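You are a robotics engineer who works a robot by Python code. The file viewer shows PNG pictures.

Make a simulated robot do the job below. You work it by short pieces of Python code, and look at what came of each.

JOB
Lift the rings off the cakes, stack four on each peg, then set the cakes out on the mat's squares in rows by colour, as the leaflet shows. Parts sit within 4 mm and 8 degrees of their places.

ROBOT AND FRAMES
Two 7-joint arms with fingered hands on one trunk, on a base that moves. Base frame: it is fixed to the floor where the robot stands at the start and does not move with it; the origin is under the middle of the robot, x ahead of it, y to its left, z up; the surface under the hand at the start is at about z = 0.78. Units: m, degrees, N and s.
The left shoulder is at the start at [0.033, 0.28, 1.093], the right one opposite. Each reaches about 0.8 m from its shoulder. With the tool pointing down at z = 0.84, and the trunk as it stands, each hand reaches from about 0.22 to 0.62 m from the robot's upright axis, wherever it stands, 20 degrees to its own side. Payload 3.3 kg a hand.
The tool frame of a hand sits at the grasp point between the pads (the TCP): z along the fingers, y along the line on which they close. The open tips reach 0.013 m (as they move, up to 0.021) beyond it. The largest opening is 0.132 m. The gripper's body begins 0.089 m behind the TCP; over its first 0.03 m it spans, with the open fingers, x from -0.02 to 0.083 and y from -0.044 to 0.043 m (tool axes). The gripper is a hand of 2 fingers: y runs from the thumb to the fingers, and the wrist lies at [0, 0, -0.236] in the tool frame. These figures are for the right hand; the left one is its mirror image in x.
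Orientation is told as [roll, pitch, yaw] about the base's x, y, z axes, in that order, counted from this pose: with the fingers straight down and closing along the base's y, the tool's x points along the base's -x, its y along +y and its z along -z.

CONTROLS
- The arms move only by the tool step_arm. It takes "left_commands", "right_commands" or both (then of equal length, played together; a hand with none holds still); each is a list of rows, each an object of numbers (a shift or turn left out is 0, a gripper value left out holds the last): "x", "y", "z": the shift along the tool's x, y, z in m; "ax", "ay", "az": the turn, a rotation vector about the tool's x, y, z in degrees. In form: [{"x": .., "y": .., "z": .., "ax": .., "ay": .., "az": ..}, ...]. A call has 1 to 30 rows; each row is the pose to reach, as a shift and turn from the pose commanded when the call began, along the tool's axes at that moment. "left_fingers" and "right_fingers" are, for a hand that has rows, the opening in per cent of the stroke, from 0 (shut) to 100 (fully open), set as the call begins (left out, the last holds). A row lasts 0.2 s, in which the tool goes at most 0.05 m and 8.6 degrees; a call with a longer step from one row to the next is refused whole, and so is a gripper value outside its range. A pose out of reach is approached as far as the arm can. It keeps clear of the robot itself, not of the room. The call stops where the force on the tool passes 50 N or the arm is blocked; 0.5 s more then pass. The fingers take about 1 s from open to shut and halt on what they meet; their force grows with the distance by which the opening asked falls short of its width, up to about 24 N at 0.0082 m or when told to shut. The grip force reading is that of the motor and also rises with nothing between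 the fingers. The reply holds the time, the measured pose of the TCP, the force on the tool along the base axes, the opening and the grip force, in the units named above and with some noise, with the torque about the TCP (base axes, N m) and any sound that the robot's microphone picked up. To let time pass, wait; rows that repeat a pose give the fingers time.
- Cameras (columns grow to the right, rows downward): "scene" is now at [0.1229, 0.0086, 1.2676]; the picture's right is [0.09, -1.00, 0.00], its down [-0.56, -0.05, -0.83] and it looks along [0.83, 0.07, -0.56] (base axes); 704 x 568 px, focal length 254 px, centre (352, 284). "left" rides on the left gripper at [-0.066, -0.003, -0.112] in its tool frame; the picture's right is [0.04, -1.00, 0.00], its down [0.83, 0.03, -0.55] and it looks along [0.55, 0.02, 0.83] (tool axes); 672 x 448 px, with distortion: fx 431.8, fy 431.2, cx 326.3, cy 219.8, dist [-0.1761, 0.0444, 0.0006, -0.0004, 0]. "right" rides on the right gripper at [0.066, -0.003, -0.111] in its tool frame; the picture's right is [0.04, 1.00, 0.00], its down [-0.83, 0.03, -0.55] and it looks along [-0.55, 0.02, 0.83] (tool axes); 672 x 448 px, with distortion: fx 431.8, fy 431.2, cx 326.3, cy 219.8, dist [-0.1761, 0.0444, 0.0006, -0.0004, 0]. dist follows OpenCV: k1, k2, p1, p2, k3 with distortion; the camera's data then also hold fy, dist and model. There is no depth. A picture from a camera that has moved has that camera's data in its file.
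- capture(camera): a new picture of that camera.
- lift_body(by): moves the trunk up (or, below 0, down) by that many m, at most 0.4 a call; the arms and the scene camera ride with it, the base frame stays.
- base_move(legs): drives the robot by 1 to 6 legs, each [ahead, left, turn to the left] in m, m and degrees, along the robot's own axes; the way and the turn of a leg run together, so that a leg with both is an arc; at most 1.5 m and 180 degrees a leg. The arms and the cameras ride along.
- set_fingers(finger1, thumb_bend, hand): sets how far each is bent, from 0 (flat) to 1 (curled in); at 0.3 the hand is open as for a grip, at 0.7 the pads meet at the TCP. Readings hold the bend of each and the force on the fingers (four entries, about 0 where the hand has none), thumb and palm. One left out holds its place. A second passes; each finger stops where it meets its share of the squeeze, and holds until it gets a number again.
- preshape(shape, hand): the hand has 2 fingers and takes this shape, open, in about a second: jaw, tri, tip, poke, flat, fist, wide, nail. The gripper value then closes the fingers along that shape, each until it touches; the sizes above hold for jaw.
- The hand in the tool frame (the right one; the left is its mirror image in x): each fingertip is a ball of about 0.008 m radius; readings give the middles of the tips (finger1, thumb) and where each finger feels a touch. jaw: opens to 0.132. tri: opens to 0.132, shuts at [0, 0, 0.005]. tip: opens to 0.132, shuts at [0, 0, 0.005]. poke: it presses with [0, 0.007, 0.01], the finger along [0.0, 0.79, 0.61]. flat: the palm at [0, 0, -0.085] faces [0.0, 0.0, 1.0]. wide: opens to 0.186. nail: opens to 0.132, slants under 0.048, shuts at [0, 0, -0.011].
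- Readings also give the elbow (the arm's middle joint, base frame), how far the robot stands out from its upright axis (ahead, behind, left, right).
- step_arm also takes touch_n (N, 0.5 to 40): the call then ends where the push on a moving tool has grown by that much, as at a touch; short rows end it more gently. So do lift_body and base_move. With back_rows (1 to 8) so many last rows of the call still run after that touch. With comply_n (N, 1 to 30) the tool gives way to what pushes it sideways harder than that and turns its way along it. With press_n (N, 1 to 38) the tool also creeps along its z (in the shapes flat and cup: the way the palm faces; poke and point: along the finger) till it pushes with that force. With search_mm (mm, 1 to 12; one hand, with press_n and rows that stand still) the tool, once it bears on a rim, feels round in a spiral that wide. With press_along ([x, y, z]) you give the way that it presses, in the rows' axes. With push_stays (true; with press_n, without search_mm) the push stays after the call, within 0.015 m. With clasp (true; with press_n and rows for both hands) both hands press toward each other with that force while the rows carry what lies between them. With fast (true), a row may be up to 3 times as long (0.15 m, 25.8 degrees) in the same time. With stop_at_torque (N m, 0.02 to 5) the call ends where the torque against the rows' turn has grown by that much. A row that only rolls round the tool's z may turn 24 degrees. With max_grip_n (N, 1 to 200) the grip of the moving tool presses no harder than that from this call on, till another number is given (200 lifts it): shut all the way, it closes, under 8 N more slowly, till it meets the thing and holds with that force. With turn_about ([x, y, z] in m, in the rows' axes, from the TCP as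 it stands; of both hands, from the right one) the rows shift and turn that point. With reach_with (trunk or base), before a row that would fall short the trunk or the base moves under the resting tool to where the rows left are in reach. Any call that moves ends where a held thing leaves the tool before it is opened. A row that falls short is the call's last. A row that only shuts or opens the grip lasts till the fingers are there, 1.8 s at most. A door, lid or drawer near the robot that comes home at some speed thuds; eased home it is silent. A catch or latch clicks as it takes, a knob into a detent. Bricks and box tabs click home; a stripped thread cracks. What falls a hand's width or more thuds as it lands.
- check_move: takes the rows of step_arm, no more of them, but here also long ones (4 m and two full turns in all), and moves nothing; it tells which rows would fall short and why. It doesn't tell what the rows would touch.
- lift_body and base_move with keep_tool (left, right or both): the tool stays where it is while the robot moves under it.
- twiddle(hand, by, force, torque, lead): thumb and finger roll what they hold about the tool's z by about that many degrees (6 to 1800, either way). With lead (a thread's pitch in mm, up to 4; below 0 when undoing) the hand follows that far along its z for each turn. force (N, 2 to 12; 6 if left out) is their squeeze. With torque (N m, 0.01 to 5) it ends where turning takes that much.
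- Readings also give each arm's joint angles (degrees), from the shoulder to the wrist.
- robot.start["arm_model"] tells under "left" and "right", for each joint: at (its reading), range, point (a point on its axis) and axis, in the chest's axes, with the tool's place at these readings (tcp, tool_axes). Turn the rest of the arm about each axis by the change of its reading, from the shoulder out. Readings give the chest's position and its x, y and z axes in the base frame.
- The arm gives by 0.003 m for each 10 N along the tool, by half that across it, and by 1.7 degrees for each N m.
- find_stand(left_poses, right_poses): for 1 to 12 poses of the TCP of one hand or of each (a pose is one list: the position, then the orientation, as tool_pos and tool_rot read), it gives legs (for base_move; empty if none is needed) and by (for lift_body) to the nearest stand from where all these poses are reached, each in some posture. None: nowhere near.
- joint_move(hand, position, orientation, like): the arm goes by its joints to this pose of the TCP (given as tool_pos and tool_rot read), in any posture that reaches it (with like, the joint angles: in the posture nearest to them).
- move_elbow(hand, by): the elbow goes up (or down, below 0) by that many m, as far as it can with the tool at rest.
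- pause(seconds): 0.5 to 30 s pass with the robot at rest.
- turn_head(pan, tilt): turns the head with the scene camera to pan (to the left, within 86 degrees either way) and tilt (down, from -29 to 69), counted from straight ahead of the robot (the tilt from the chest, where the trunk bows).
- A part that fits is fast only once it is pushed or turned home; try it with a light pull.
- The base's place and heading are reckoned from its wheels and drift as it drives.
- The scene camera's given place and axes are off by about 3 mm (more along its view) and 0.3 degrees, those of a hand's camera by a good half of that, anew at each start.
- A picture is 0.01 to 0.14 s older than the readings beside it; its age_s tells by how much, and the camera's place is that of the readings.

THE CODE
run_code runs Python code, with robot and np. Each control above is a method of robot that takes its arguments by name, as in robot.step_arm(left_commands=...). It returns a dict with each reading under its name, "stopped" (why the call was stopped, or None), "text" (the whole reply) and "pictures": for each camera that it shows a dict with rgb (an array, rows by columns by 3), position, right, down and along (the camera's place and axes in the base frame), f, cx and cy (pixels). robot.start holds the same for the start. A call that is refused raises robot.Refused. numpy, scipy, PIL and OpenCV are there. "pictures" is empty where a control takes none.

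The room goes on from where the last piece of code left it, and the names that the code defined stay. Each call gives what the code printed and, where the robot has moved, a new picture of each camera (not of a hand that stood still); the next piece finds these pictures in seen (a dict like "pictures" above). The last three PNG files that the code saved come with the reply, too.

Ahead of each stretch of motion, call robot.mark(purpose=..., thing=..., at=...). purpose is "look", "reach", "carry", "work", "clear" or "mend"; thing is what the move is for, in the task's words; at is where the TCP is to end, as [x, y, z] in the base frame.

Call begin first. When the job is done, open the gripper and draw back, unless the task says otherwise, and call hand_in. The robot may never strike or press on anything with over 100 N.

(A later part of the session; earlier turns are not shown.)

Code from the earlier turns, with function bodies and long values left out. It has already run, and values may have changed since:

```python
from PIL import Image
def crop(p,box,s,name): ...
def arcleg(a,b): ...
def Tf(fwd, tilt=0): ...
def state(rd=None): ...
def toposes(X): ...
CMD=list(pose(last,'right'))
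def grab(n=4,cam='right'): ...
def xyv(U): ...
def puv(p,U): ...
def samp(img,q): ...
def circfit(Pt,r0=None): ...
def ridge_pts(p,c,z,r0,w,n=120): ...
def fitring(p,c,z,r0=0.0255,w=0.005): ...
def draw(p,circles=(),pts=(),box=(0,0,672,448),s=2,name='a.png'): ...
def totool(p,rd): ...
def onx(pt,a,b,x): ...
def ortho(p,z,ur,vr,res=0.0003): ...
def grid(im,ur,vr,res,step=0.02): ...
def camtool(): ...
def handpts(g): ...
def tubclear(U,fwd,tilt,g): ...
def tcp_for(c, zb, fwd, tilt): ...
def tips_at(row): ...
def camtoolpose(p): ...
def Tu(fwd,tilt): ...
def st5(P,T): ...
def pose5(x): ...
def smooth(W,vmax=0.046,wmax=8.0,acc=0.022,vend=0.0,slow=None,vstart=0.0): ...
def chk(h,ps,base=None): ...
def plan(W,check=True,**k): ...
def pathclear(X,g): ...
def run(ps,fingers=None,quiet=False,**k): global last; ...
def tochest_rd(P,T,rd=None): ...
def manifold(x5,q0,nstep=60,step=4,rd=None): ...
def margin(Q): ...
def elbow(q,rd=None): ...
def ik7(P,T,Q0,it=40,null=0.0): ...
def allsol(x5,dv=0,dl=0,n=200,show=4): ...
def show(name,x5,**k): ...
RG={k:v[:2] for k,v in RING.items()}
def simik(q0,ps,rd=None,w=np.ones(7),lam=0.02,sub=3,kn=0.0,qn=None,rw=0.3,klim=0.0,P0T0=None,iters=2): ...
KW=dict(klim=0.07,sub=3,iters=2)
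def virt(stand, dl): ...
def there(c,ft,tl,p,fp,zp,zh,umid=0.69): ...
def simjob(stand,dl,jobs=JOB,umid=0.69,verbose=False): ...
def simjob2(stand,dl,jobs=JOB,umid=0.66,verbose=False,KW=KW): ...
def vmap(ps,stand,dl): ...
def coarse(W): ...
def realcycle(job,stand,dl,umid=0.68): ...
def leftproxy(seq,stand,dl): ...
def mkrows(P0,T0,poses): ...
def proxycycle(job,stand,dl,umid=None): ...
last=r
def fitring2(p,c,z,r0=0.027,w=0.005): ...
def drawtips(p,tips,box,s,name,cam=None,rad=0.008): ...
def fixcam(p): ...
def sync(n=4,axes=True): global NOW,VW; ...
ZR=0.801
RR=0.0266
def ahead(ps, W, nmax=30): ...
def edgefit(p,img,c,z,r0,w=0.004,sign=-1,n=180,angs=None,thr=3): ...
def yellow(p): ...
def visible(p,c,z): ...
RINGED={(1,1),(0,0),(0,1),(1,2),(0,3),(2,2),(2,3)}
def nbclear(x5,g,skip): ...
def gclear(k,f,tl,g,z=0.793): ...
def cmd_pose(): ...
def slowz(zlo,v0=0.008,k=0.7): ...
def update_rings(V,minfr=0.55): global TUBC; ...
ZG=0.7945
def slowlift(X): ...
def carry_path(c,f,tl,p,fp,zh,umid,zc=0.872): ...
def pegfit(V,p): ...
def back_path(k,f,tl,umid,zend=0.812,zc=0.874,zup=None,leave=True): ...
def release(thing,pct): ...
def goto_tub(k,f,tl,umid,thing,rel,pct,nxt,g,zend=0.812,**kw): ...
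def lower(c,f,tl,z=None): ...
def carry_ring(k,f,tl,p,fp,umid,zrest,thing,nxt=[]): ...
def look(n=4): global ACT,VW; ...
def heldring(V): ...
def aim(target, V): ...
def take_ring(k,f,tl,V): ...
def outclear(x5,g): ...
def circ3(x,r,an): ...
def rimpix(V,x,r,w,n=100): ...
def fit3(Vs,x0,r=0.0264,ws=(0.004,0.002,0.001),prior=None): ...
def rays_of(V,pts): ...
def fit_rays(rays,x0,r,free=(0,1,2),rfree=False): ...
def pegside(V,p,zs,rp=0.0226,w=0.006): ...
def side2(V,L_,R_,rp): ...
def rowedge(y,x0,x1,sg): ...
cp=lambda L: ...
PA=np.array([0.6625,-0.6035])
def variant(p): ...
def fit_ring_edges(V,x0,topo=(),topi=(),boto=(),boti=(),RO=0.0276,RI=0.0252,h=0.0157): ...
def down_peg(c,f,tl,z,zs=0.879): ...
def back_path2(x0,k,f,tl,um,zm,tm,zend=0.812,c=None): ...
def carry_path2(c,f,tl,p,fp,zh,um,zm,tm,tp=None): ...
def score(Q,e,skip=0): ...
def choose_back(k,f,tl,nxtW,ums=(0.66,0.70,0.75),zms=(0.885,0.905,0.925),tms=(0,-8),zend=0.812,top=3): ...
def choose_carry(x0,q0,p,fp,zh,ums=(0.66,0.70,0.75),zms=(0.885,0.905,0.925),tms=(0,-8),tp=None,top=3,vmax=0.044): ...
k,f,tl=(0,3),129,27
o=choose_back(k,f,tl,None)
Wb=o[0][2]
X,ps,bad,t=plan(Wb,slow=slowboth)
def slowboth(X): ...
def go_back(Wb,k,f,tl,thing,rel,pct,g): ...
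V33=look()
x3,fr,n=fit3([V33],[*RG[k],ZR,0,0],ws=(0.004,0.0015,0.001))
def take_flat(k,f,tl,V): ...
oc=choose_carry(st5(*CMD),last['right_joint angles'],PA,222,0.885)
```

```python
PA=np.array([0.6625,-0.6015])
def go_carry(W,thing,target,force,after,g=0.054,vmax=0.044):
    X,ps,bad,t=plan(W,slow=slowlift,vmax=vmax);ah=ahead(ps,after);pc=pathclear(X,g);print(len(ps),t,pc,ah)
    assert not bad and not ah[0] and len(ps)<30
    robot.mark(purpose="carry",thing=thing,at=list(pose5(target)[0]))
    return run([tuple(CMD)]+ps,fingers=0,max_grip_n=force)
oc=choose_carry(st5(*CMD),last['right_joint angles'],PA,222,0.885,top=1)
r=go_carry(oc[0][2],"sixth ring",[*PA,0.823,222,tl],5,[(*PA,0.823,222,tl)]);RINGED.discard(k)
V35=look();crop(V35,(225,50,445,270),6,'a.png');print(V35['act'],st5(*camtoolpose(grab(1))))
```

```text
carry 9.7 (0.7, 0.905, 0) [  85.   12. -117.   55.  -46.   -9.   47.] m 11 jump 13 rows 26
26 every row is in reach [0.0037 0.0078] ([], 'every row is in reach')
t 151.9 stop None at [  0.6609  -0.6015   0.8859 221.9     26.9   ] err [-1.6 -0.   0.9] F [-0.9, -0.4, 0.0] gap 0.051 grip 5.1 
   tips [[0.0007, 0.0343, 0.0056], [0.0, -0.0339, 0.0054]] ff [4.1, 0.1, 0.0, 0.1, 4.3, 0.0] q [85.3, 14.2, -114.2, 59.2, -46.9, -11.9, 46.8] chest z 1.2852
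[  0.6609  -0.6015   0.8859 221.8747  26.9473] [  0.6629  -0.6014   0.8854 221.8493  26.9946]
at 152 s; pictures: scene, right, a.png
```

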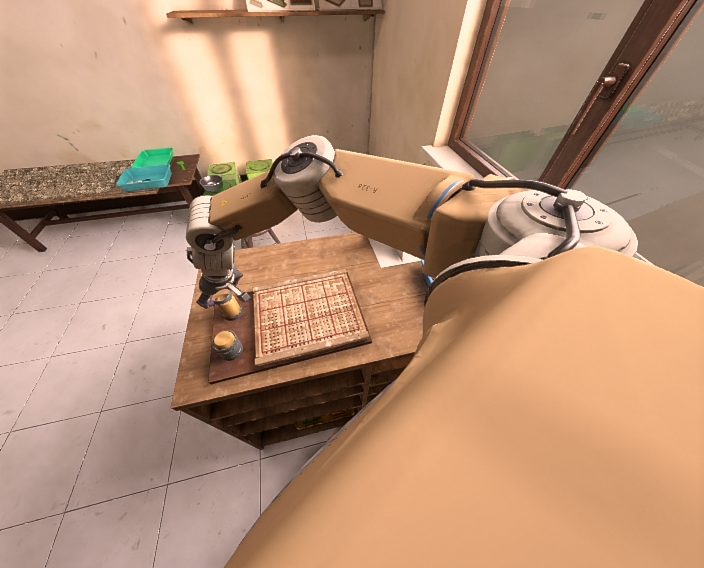

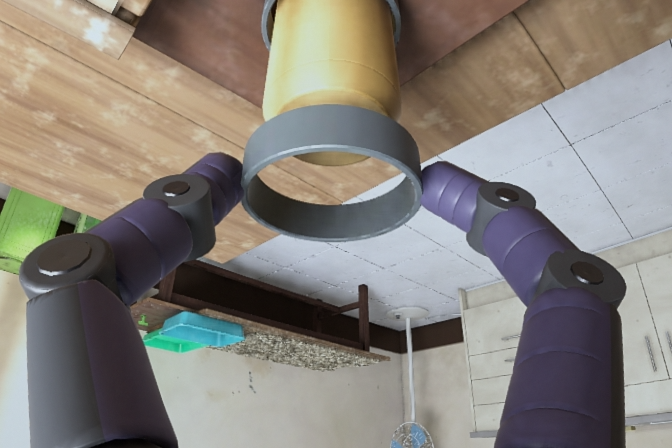

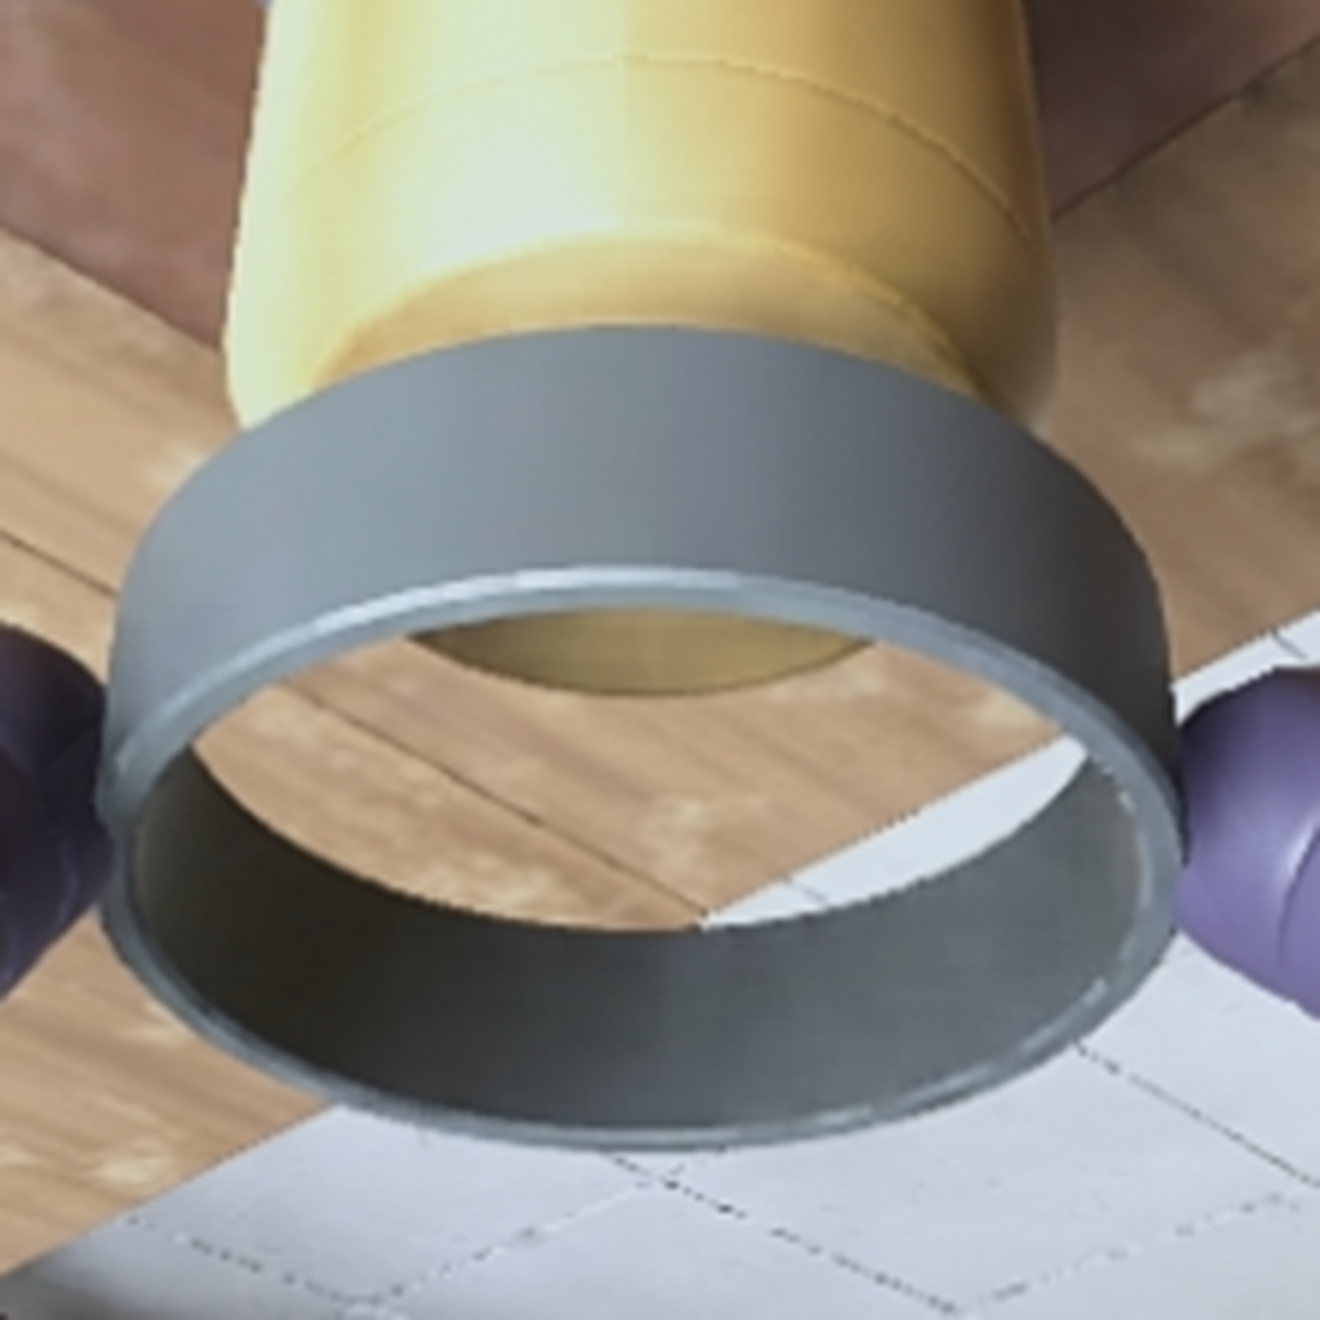

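```python
def peg_offset(V,p,ringpts,toppts,Ls,Rs):
    rg=fit_ring_edges(V,[*V['act'][:2],V['act'][2]+0.005,0,0],**{a:cp(b) for a,b in ringpts.items()})
    tp=fit_rays(rays_of(V,cp(toppts)),[*p,0.866,0,0],0.0194)[0][:3];sd=side2(V,cp(Ls),cp(Rs),0.0235)
    d=0.6*tp[:2]+0.4*sd-(rg[0][:2]-0.012*rg[0][3:5])
    print('ring',rg,'in hand',((rg[0][:3]-V['act'][:3])*1000).round(1),'top',tp,'sides',sd,'shift',(d*1000).round(1));return d,rg[0]
d,rg=peg_offset(V35,PA,dict(topo=[(97,810),(140,725),(280,628),(440,580),(610,566),(810,590),(990,658),(1130,755),(1183,850),(1170,930),(1090,1025),(910,1113),(660,1152),(410,1125),(210,1040),(112,945)],topi=[(190,745),(340,655),(490,617),(630,608),(790,624),(910,655),(1050,725)],boto=[(122,585),(200,468),(340,378),(490,336),(650,324),(830,350),(990,412),(1112,510),(1160,600)],boti=[(195,755),(300,848),(460,910),(630,931),(810,915),(970,857),(1075,770)]),
  [(410,640),(500,675),(640,696),(760,683),(868,645),(315,385),(380,310),(500,255),(650,232),(800,258),(920,325),(975,392)],[(268,5),(250,140),(232,280)],[(1025,5),(1040,140),(1052,260)])
assert np.linalg.norm(d)<0.007
c=aim(V35['act'][:2]+d,V35);print(c)
X,ps,bad,t=down_peg(c,222,tl,0.8228,0.881);assert not bad
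r=run(ps);V36=look()
```

```text
ring (array([ 0.6591, -0.603 ,  0.8912, -0.0042, -0.0013]), np.float64(0.0006729120478110631)) in hand [-1.9 -1.5  5.3] top [ 0.6611 -0.6015  0.8648] sides [ 0.6629 -0.5995] shift [2.7 2.3]
[ 0.6645 -0.5992]
t 154.1 stop None at [  0.6651  -0.5982   0.8241 221.9     26.9   ] err [0.6 1.  1.3] F [0.3, -0.9, -0.8] gap 0.051 grip 5.2 
   tips [[0.0007, 0.0343, 0.0056], [0.0, -0.0339, 0.0054]] ff [4.2, 0.0, 0.0, 0.1, 4.2, 0.1] q [77.4, 9.9, -118.8, 49.1, -38.5, -10.0, 44.6] chest z 1.2849
at 154 s; pictures: scene, right
```

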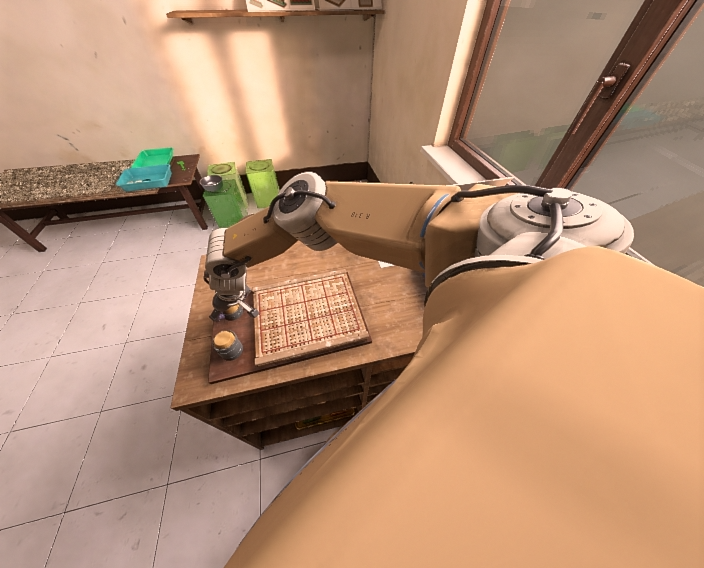

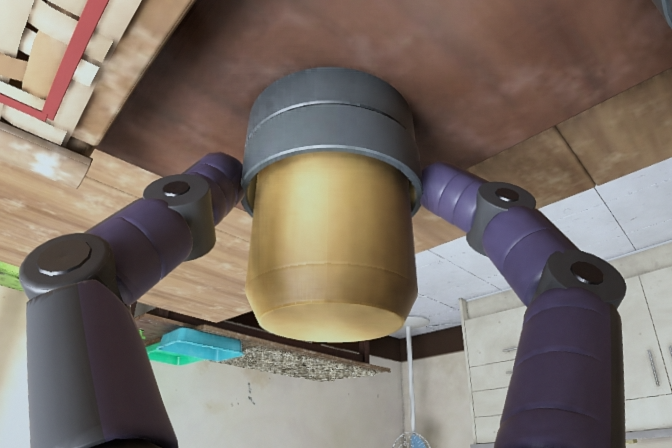

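```python
k,f,tl=(1,2),129,20
o=choose_back(k,f,tl,None);Wb=o[0][2]
oc=choose_carry(np.r_[RG[k],ZG,f,tl],o[0][3],PA,222,0.885)
X,ps,bad,t=plan(Wb,slow=slowboth);ah=ahead(ps,[(*RG[k],ZG,f,tl)]+oc[0][2]+[(*PA,0.839,222,tl)]);print(ah,gclear(k,f,tl,0.062,ZG));assert not ah[0]
r=go_back(Wb,k,f,tl,"seventh ring","sixth ring",47.5,0.062)
V37=look();x3,fr,n=fit3([V37],[*RG[k],ZR,0,0],ws=(0.004,0.0015,0.001));print(x3,fr,fitring2(V37,RG[k],ZR,RR),RG[k],V37['act'])
```

```text
-3.2 (0.66, 0.885, -8) [ 106.  119. -147.   79.  -35.  -16.   55.] 0
   -3.3 (0.66, 0.905, 0) [ 106.  119. -147.   79.  -35.  -16.   55.] 0
   -3.3 (0.7, 0.925, 0) [ 109.  121. -146.   78.  -37.  -18.   52.] 1
  carry 19.1 (0.66, 0.885, 0) [  85.    6. -117.   41.  -51.    4.   42.] m 23 jump 14 rows 24
  carry 19.1 (0.7, 0.885, 0) [  85.    5. -118.   41.  -51.    4.   42.] m 20 jump 15 rows 24
  carry 18.0 (0.66, 0.885, -8) [  85.    5. -118.   41.  -51.    4.   43.] m 20 jump 14 rows 24
([], 'every row is in reach') (np.float64(10.8), np.float64(47.5), np.float64(8.9))
25 every row is in reach [0.0271 0.0294]
t 155.1 stop None at [  0.665  -0.598   0.824 221.9    26.9  ] err [0.5 1.2 1.2] F [0.0, 0.3, -0.3] gap 0.0618 grip 0.0 
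   tips [[-0.0002, 0.0396, 0.0046], [0.0, -0.0399, 0.0052]] ff [0.0, 0.0, 0.0, 0.1, 0.0, 0.1] q [77.4, 9.9, -118.8, 49.1, -38.5, -10.1, 44.6] chest z 1.2849
t 161.1 stop None at [  0.7466   0.1855   0.8122 129.      19.7   ] err [2.1 2.9 0.2] F [-0.1, 0.1, -0.1] gap 0.0624 grip 0.1 
   tips [[-0.0002, 0.0396, 0.0046], [0.0, -0.0399, 0.0052]] ff [0.0, 0.1, 0.0, 0.1, 0.1, 0.0] q [99.3, 119.2, -139.8, 82.4, -36.9, -15.9, 56.5] chest z 1.2844
[ 0.7461  0.1834  0.8003  0.0047 -0.0247] 0.94 (array([0.7466, 0.1831, 0.0264]), np.float64(1.0)) [0.7446 0.1827] [  0.7466   0.1855   0.8122 128.9559  19.697 ]
at 161 s; pictures: scene, right
```

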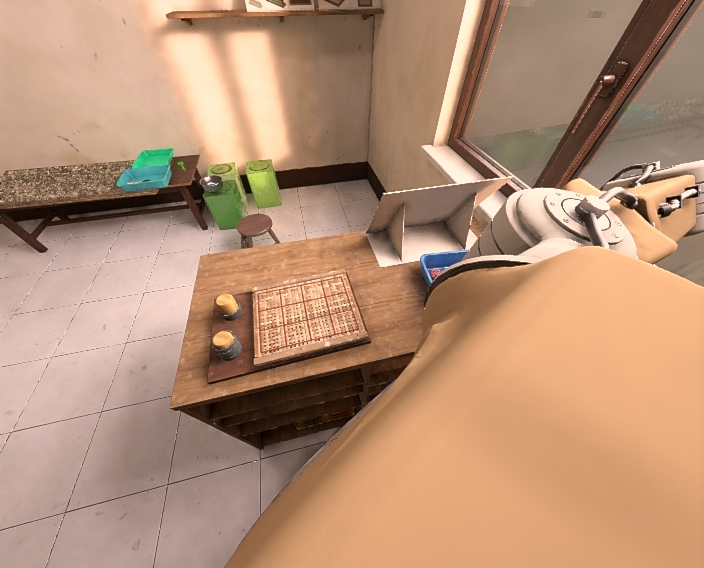

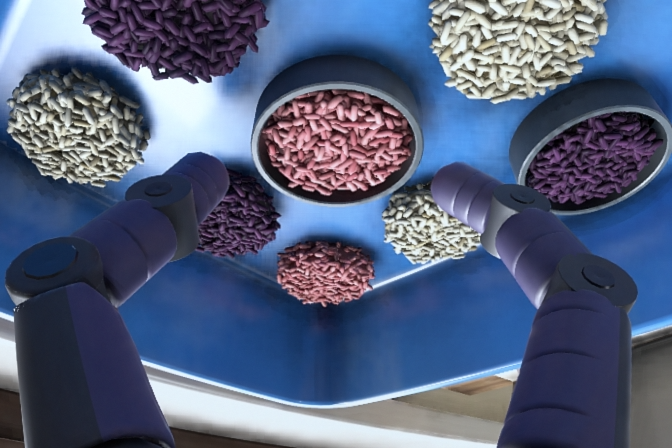

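```python
print(k,f,tl,st5(*CMD))
```

```text
(1, 2) 129 20 [  0.7446   0.1827   0.812  129.      20.    ]
at 161 s; pictures: none, as the robot has not moved
```

```python
RG[k]=np.array([0.7463,0.1833])
robot.mark(purpose="reach",thing="seventh ring",at=list(pose5([*RG[k],ZG,f,tl])[0]))
V38,d=take_flat(k,f,tl,V37)
Image.fromarray(V38['rgb']).save('a.png')
oc=choose_carry(st5(*CMD),last['right_joint angles'],PA,222,0.885)
```

```text
t 162.2 stop None at [  0.7458   0.1831   0.7944 129.      19.7   ] err [0.5 1.3 0.6] F [-0.4, -0.3, -0.4] gap 0.0624 grip 0.0 
   tips [[-0.0002, 0.0396, 0.0046], [0.0, -0.0399, 0.0052]] ff [0.1, 0.1, 0.0, 0.0, 0.0, 0.0] q [106.5, 119.9, -145.4, 79.3, -36.2, -16.9, 53.6] chest z 1.2842
[ 0.7445  0.1835  0.8006  0.0067 -0.0162] 0.96 fwd 1.0 left 0.7 up 6.2
  carry 18.5 (0.66, 0.885, 0) [  85.    4. -118.   38.  -51.    5.   41.] m 22 jump 15 rows 24
  carry 18.2 (0.7, 0.885, 0) [  85.    4. -118.   38.  -51.    5.   42.] m 20 jump 15 rows 24
  carry 16.8 (0.66, 0.885, -8) [  85.    4. -119.   38.  -51.    6.   42.] m 19 jump 14 rows 24
at 162 s; pictures: scene, right, a.png
```

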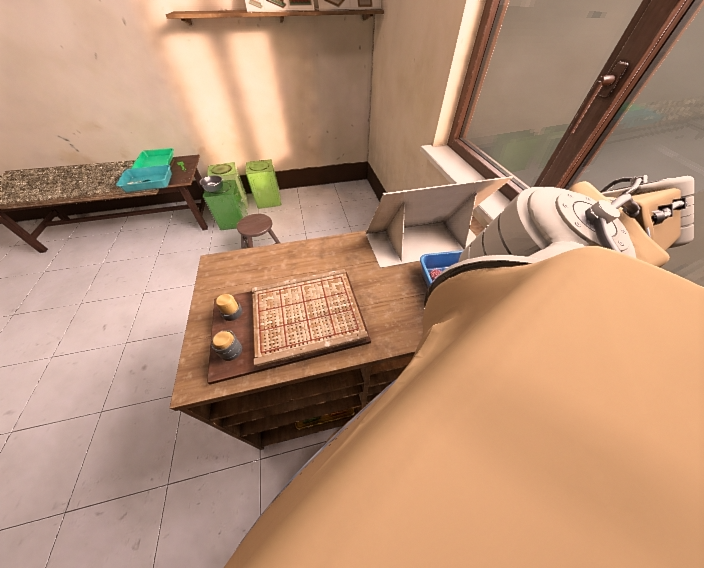

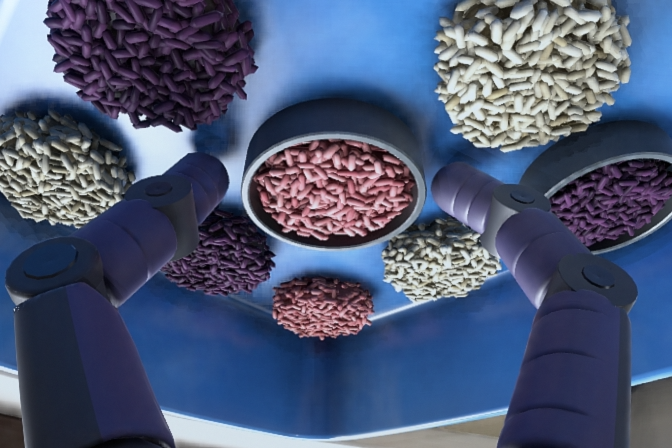

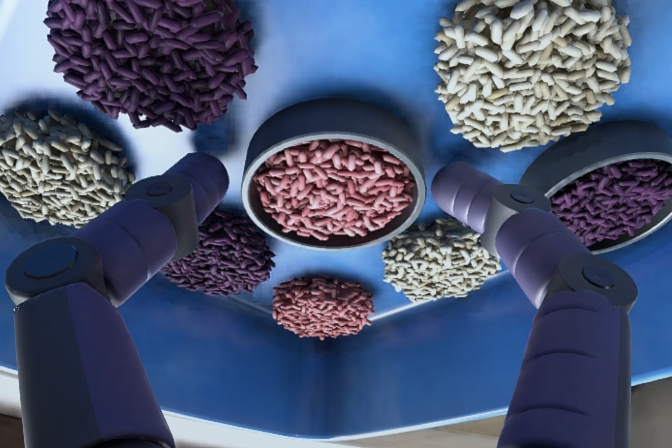

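```python
r=go_carry(oc[0][2],"seventh ring",[*PA,0.839,222,tl],5,[(*PA,0.839,222,tl)])
RINGED.discard(k)
V39=look(); crop(V39,(225,50,445,270),6,'a.png'); print(V39['act'])
```

```text
24 every row is in reach [0.0142 0.0301] ([], 'every row is in reach')
t 168.6 stop None at [  0.6617  -0.6003   0.8824 221.966   19.9001] err [-0.8  1.2 -2.6] F [-0.9, 0.0, 0.7] gap 0.0514 grip 4.9 
   tips [[0.0, 0.033, 0.0051], [0.0, -0.0343, 0.0038]] ff [4.1, 0.0, 0.0, 0.0, 4.2, 0.0] q [85.4, 6.4, -118.6, 43.0, -50.6, 3.5, 43.8] chest z 1.2881
[  0.6617  -0.6003   0.8824 222.0001  19.8909]
at 169 s; pictures: scene, right, a.png
```

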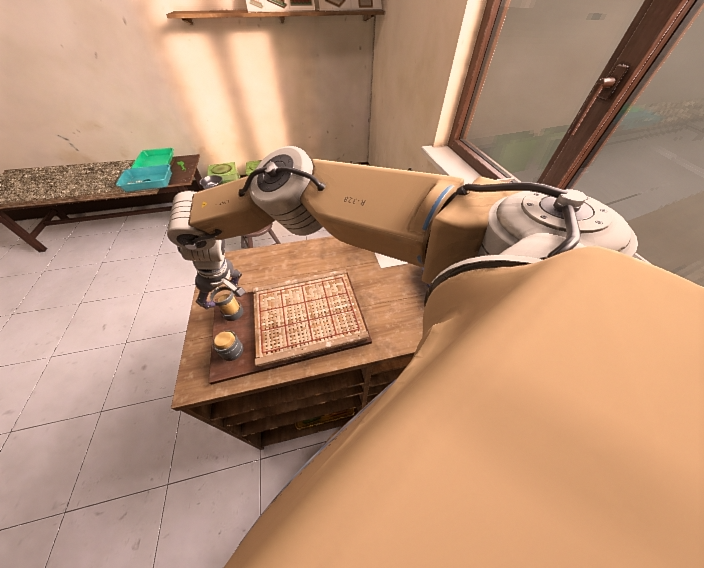

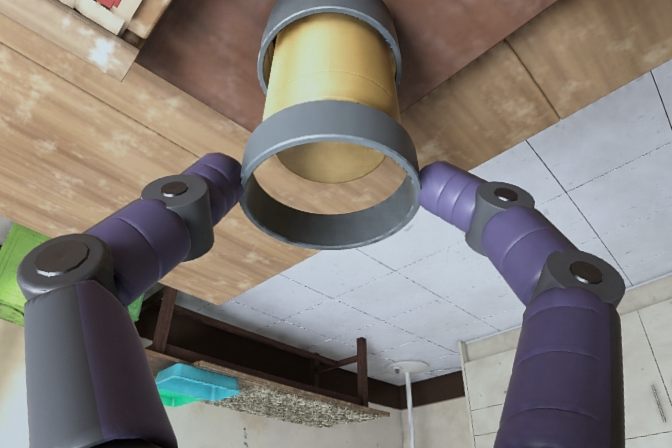

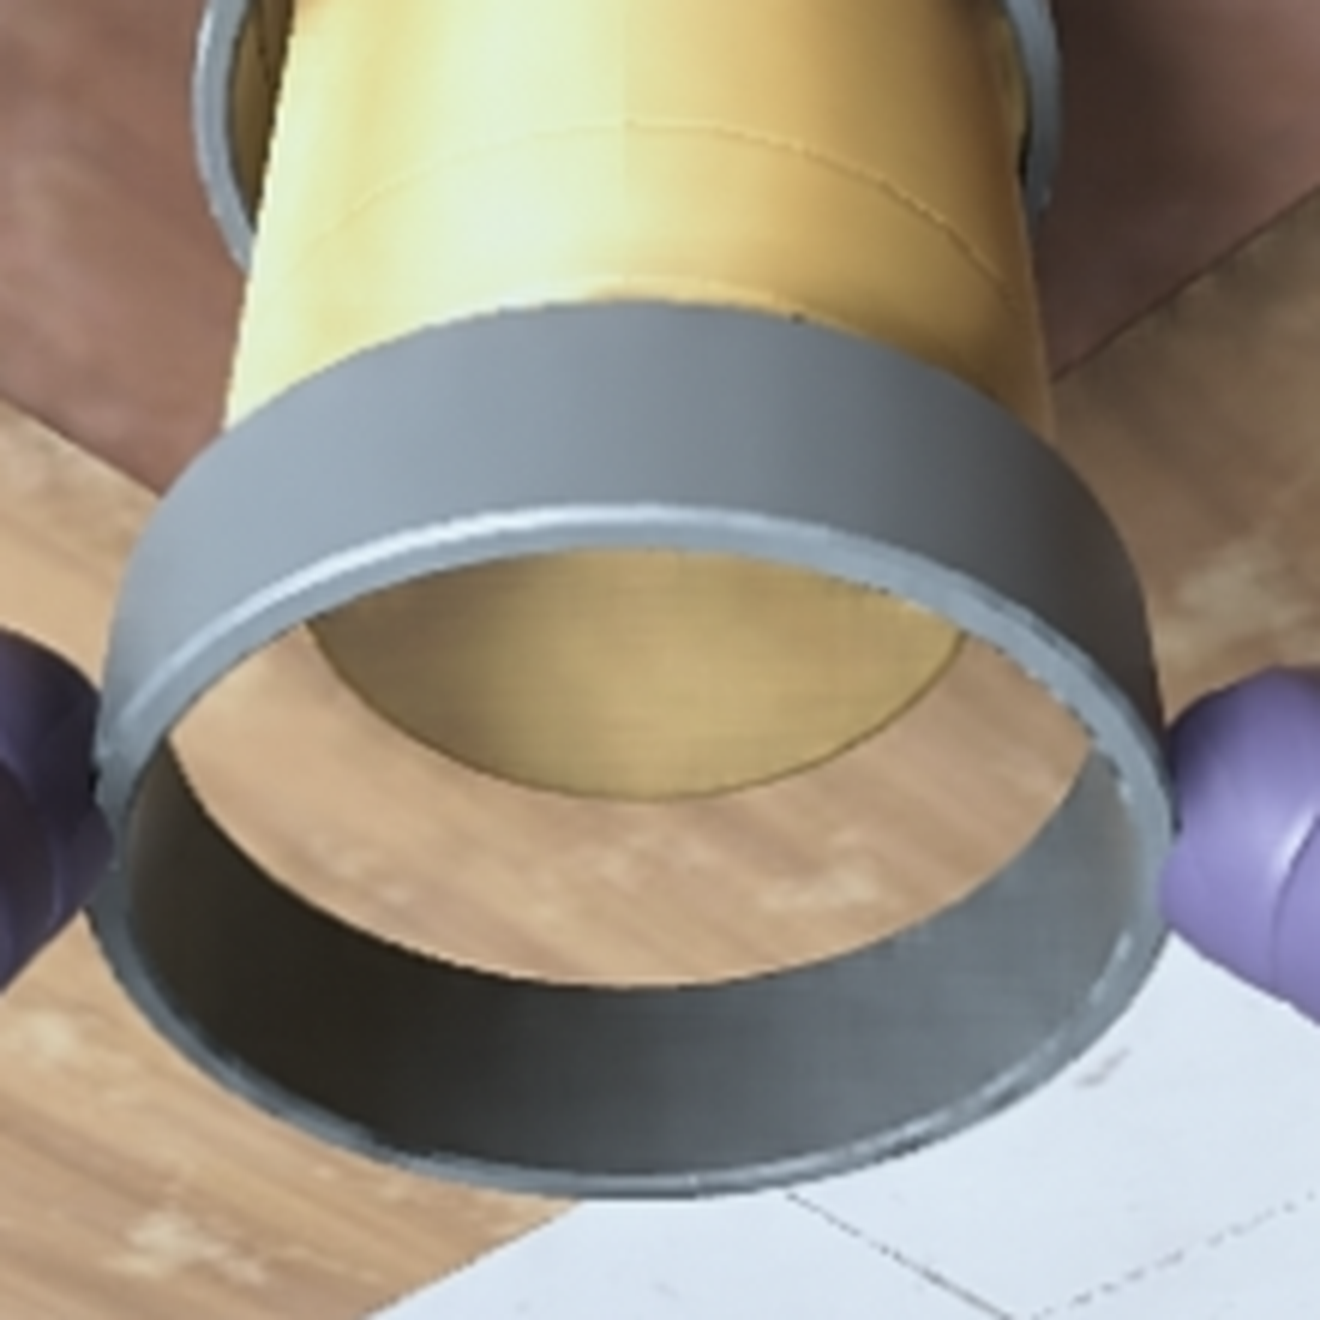

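```python
ringpts=dict(topo=[(650,1199),(400,1163),(200,1068),(900,1161),(1100,1040),(640,502),(350,560),(900,543)],
             topi=[(640,547),(400,583),(200,706),(900,595),(1080,725)],
             boto=[(640,298),(400,337),(230,425),(900,347),(1060,450)],
             boti=[(640,988),(400,952),(230,842),(880,942),(1040,820)])
d,rg=peg_offset(V39,PA,ringpts,[(320,640),(400,727),(500,778),(640,800),(780,778),(880,725),(955,645)],[(295,10),(270,150),(245,290)],[(998,10),(1020,160),(1042,300)])
c=aim(V39['act'][:2]+d,V39);print(c)
X,ps,bad,t=down_peg(c,222,tl,0.838,0.881);print(len(ps),bad,t)
```

```text
ring (array([ 0.6584, -0.604 ,  0.8854,  0.0179,  0.0256]), np.float64(0.0005392723842514463)) in hand [-3.2 -3.7  3. ] top [ 0.6596 -0.6021  0.8626] sides [ 0.6636 -0.5985] shift [3.  3.7]
[ 0.6651 -0.5972]
8 [] every row is in reach
at 169 s; pictures: scene
```

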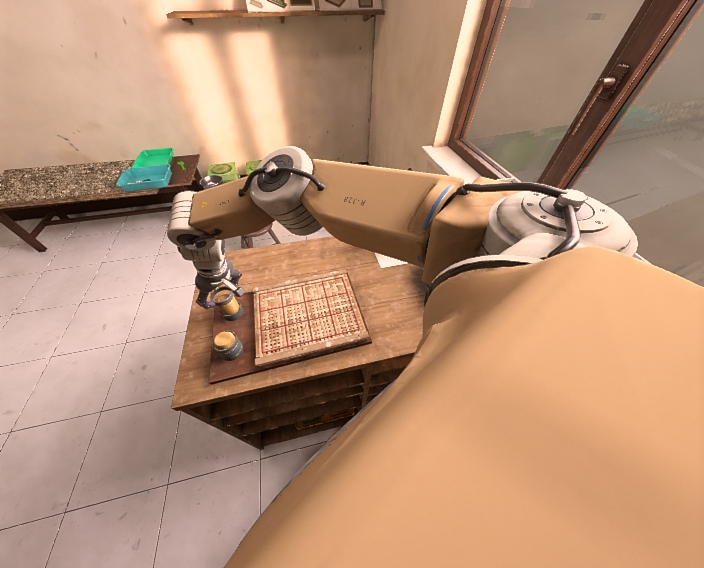

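```python
c=np.array([0.6650,-0.5979])
X,ps,bad,t=down_peg(c,222,tl,0.838,0.881);assert not bad
robot.mark(purpose="carry",thing="seventh ring",at=list(pose5([*c,0.838,222,tl])[0]))
r=run(ps)
V40=look(); crop(V40,(200,20,470,290),4,'a.png'); print(V40['act'])
```

```text
t 170.5 stop None at [  0.6656  -0.598    0.8391 221.9661  19.8001] err [ 0.5 -0.1  1.1] F [-0.4, -0.1, -0.5] gap 0.0513 grip 5.2 
   tips [[-0.0002, 0.0338, 0.0057], [0.0, -0.0343, 0.0038]] ff [4.4, 0.0, 0.0, 0.0, 4.3, 0.1] q [78.6, 3.0, -120.6, 34.0, -45.9, 4.9, 41.3] chest z 1.2881
[  0.6656  -0.598    0.8391 221.9847  19.7296]
at 171 s; pictures: scene, right, a.png
```

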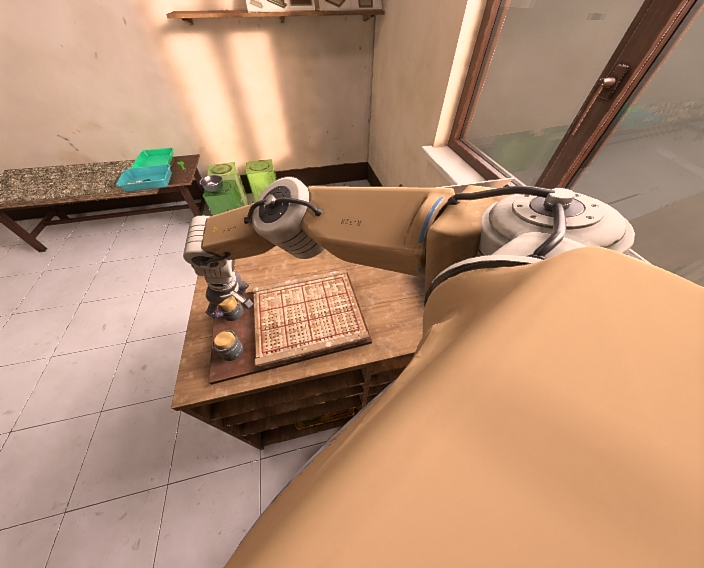

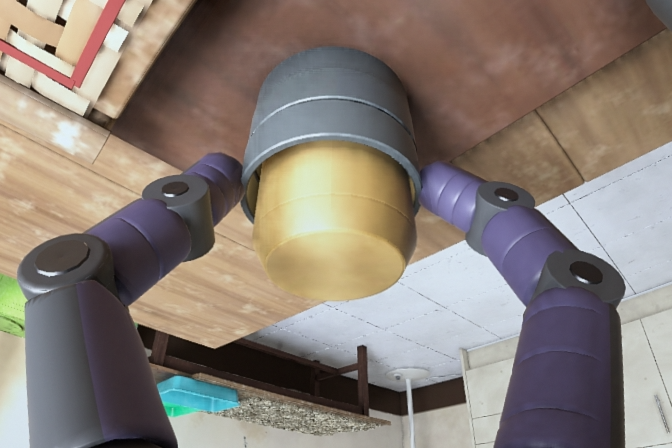

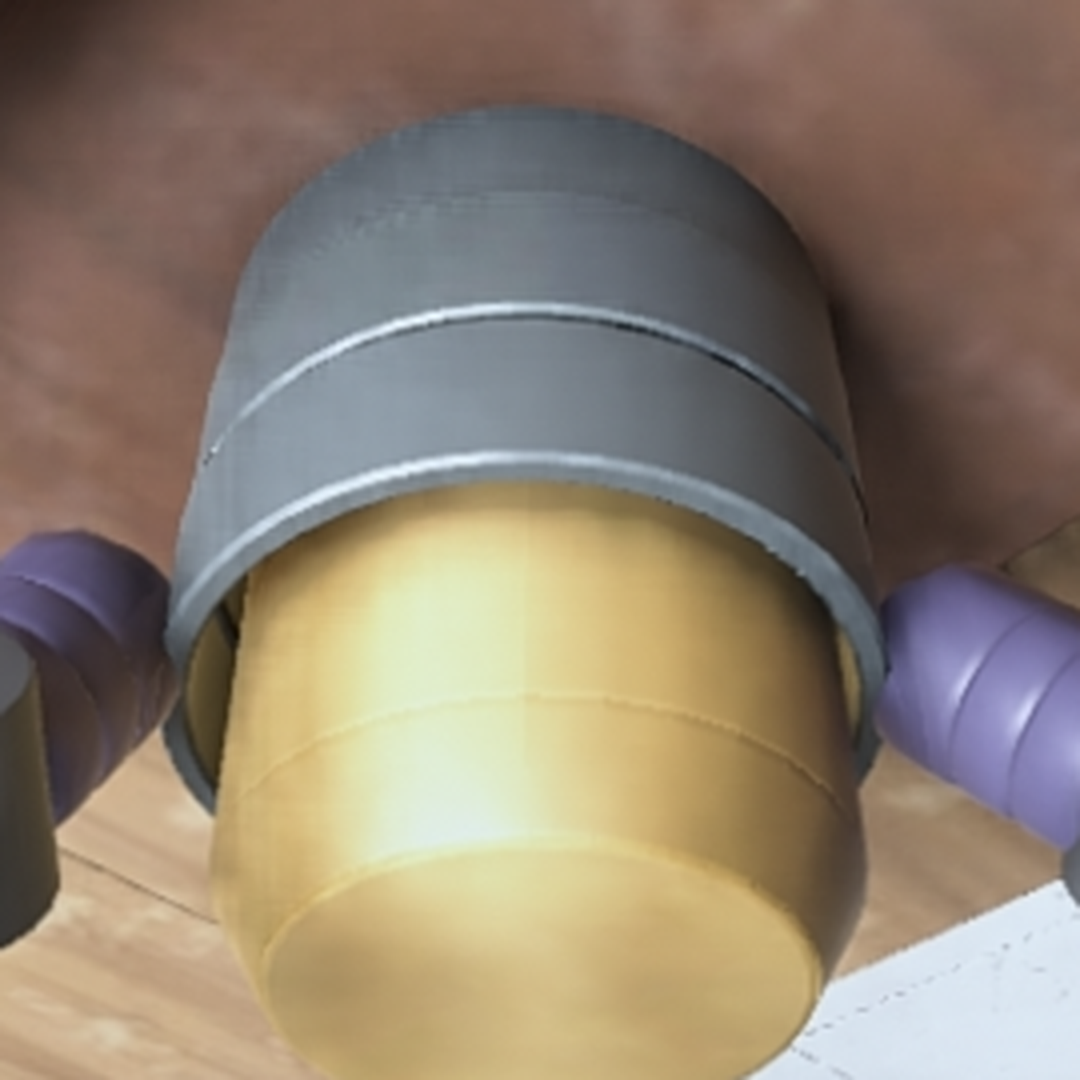

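```python
k,f,tl=(0,1),135,22
print(RG[k],gclear(k,f,tl,0.062))
ob=choose_back(k,f,tl,None)
oc=choose_carry(np.r_[RG[k],ZG,f,tl],ob[0][3],PA,222,0.885)
```

```text
[0.6733 0.1248] (np.float64(3.7), np.float64(7.5), np.float64(1.9))
   10.8 (0.66, 0.885, 0) [  65.   90. -134.   78.  -18.  -10.   82.] 13
   9.8 (0.7, 0.885, 0) [  66.   90. -134.   78.  -18.  -10.   82.] 13
   9.4 (0.7, 0.885, -8) [  66.   90. -135.   78.  -18.  -10.   82.] 12
  carry 16.0 (0.66, 0.885, 0) [  81.    9. -104.   43.  -54.   -8.   35.] m 17 jump 13 rows 23
  carry 13.5 (0.7, 0.885, 0) [  81.    9. -105.   43.  -54.   -7.   35.] m 14 jump 14 rows 23
  carry 12.8 (0.66, 0.885, -8) [  82.    9. -106.   43.  -54.   -7.   36.] m 15 jump 13 rows 23
at 171 s; pictures: none, as the robot has not moved
```

```python
r=go_back(ob[0][2],k,f,tl,"eighth ring","seventh ring",47.5,0.062)
V41=look(); print(V41['act'])
x3,fr,n=fit3([V41],[*RG[k],ZR,0,0],ws=(0.004,0.002,0.001));print(x3,fr,n)
print(fitring2(V41,RG[k],ZR))
draw(V41,[(x3[0],x3[1],x3[2],0.0264)],name='a.png')
```

```text
23 every row is in reach [0.0073 0.0112]
t 171.5 stop None at [  0.6653  -0.5981   0.8395 221.866   19.9001] err [ 0.3 -0.2  1.5] F [0.3, 0.8, 0.6] gap 0.0617 grip 0.0 
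   tips [[0.0001, 0.0387, 0.0061], [0.0001, -0.0398, 0.0048]] ff [0.0, 0.0, 0.0, 0.0, 0.0, 0.0] q [78.7, 3.1, -120.6, 34.2, -45.9, 4.8, 41.4] chest z 1.2881
t 177.1 stop None at [  0.673    0.126    0.8112 135.2743  21.8002] err [-0.2  1.2 -0.8] F [-0.2, 0.1, -0.3] gap 0.0618 grip 0.1 
   tips [[0.0001, 0.0387, 0.0061], [0.0001, -0.0398, 0.0048]] ff [0.1, 0.0, 0.1, 0.0, 0.0, 0.0] q [89.1, 99.0, -144.1, 81.5, -27.9, -13.6, 71.9] chest z 1.2869
[  0.673    0.126    0.8112 135.2568  21.8532]
[ 0.6721  0.1239  0.7999 -0.0007 -0.0266] 0.9278350515463918 97
(array([0.6731, 0.1233, 0.0262]), np.float64(0.9500000000000001))
at 177 s; pictures: scene, right, a.png
```

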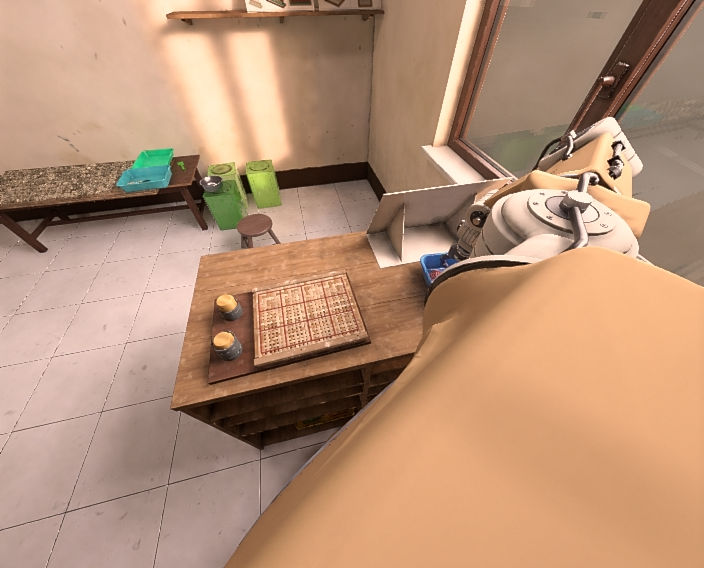

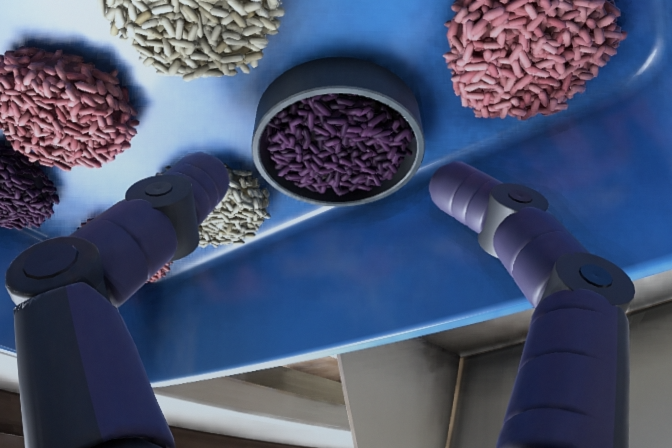

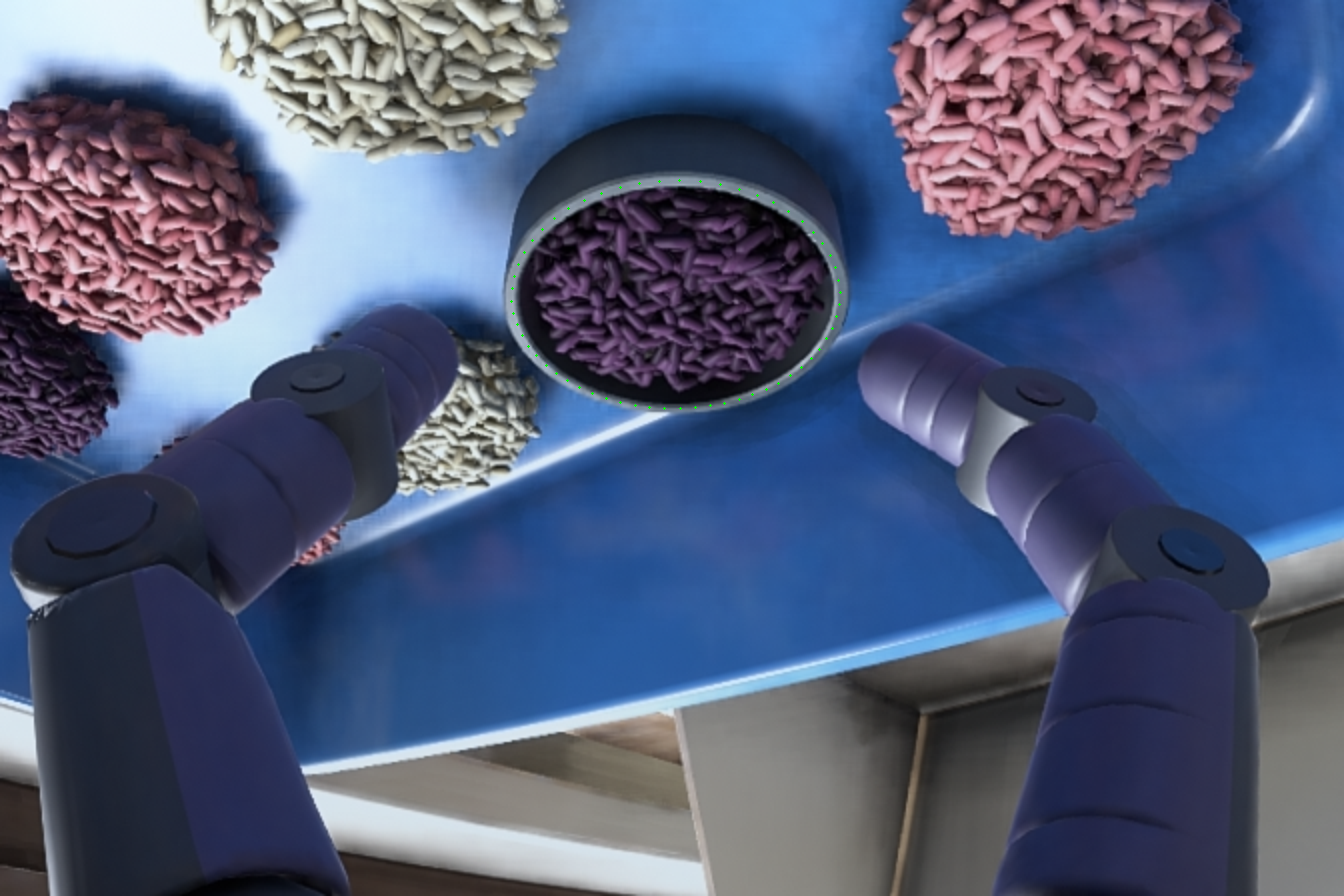

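```python
RG[k]=np.array([0.6724,0.1237])
robot.mark(purpose="reach",thing="eighth ring",at=list(pose5([*RG[k],ZG,f,tl])[0]))
V42,d=take_flat(k,f,tl,V41)
Image.fromarray(V42['rgb']).save('a.png')
oc=choose_carry(st5(*CMD),last['right_joint angles'],PA,222,0.885)
```

```text
t 178.1 stop None at [  0.6716   0.1235   0.7942 135.2743  21.8002] err [-0.9  0.4  0.4] F [-0.6, 1.1, 0.0] gap 0.0619 grip 0.0 
   tips [[0.0001, 0.0387, 0.0061], [0.0001, -0.0398, 0.0048]] ff [0.1, 0.1, 0.0, 0.1, 0.0, 0.0] q [81.0, 91.9, -147.6, 78.9, -19.3, -11.1, 79.9] chest z 1.2869
[ 0.6725  0.1246  0.8004  0.0001 -0.0192] 0.96 fwd 0.2 left -1.4 up 6.3
  carry 16.4 (0.66, 0.885, 0) [  82.    8. -108.   41.  -53.   -5.   36.] m 17 jump 14 rows 23
  carry 13.8 (0.7, 0.885, 0) [  82.    8. -109.   41.  -53.   -4.   37.] m 14 jump 14 rows 23
  carry 13.8 (0.66, 0.885, -8) [  82.    7. -109.   42.  -53.   -4.   37.] m 16 jump 13 rows 23
at 178 s; pictures: scene, right, a.png
```

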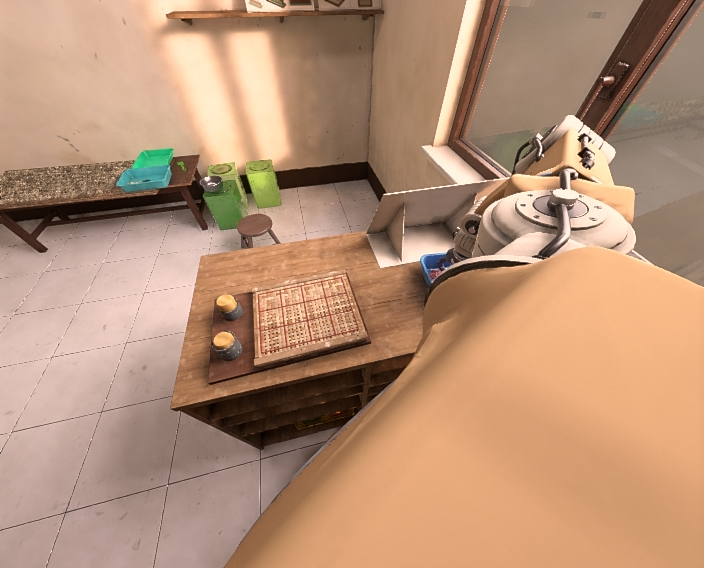

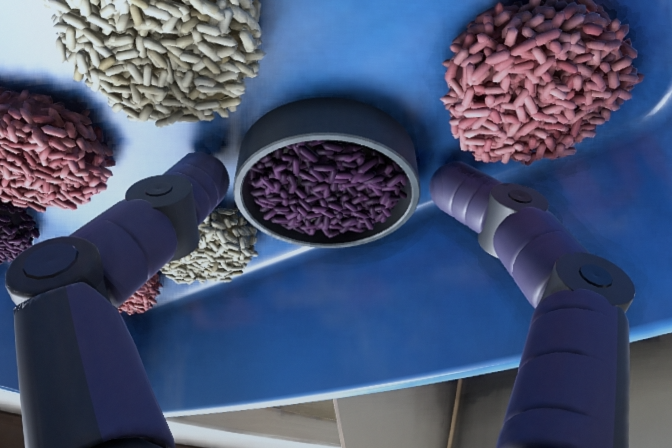

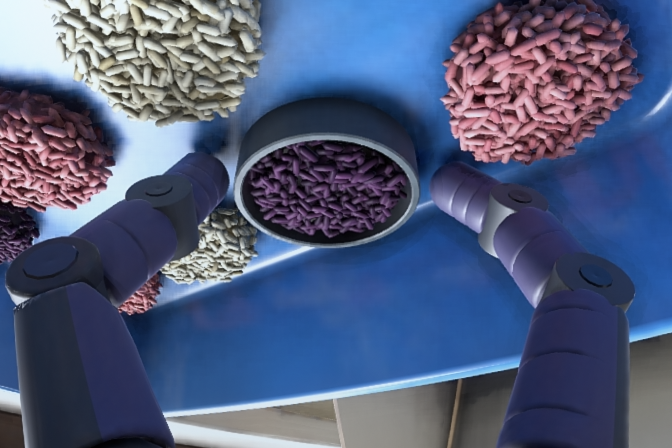

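```python
oc=choose_carry(st5(*CMD),last['right_joint angles'],np.array([0.6645,-0.5990]),222,0.886,top=1)
r=go_carry(oc[0][2],"eighth ring",[*PA,0.853,222,tl],5,[(*PA,0.853,222,tl)])
RINGED.discard(k)
V43=look(); crop(V43,(225,50,445,270),6,'a.png'); print(V43['act'])
```

```text
carry 16.5 (0.66, 0.885, 0) [  82.    9. -107.   44.  -54.   -6.   37.] m 17 jump 13 rows 23
23 every row is in reach [0.0057 0.0102] ([], 'every row is in reach')
t 184.0 stop None at [  0.6661  -0.6008   0.8885 222.1134  22.2005] err [ 1.6 -1.7  2.5] F [0.3, 0.8, -1.2] gap 0.0512 grip 5.0 
   tips [[-0.0001, 0.0346, 0.0054], [0.0002, -0.0352, 0.0046]] ff [4.3, 0.1, 0.1, 0.0, 4.2, 0.0] q [82.1, 12.0, -103.2, 49.3, -55.4, -10.1, 36.8] chest z 1.2855
[  0.6661  -0.6008   0.8885 222.1605  22.1445]
at 184 s; pictures: scene, right, a.png
```

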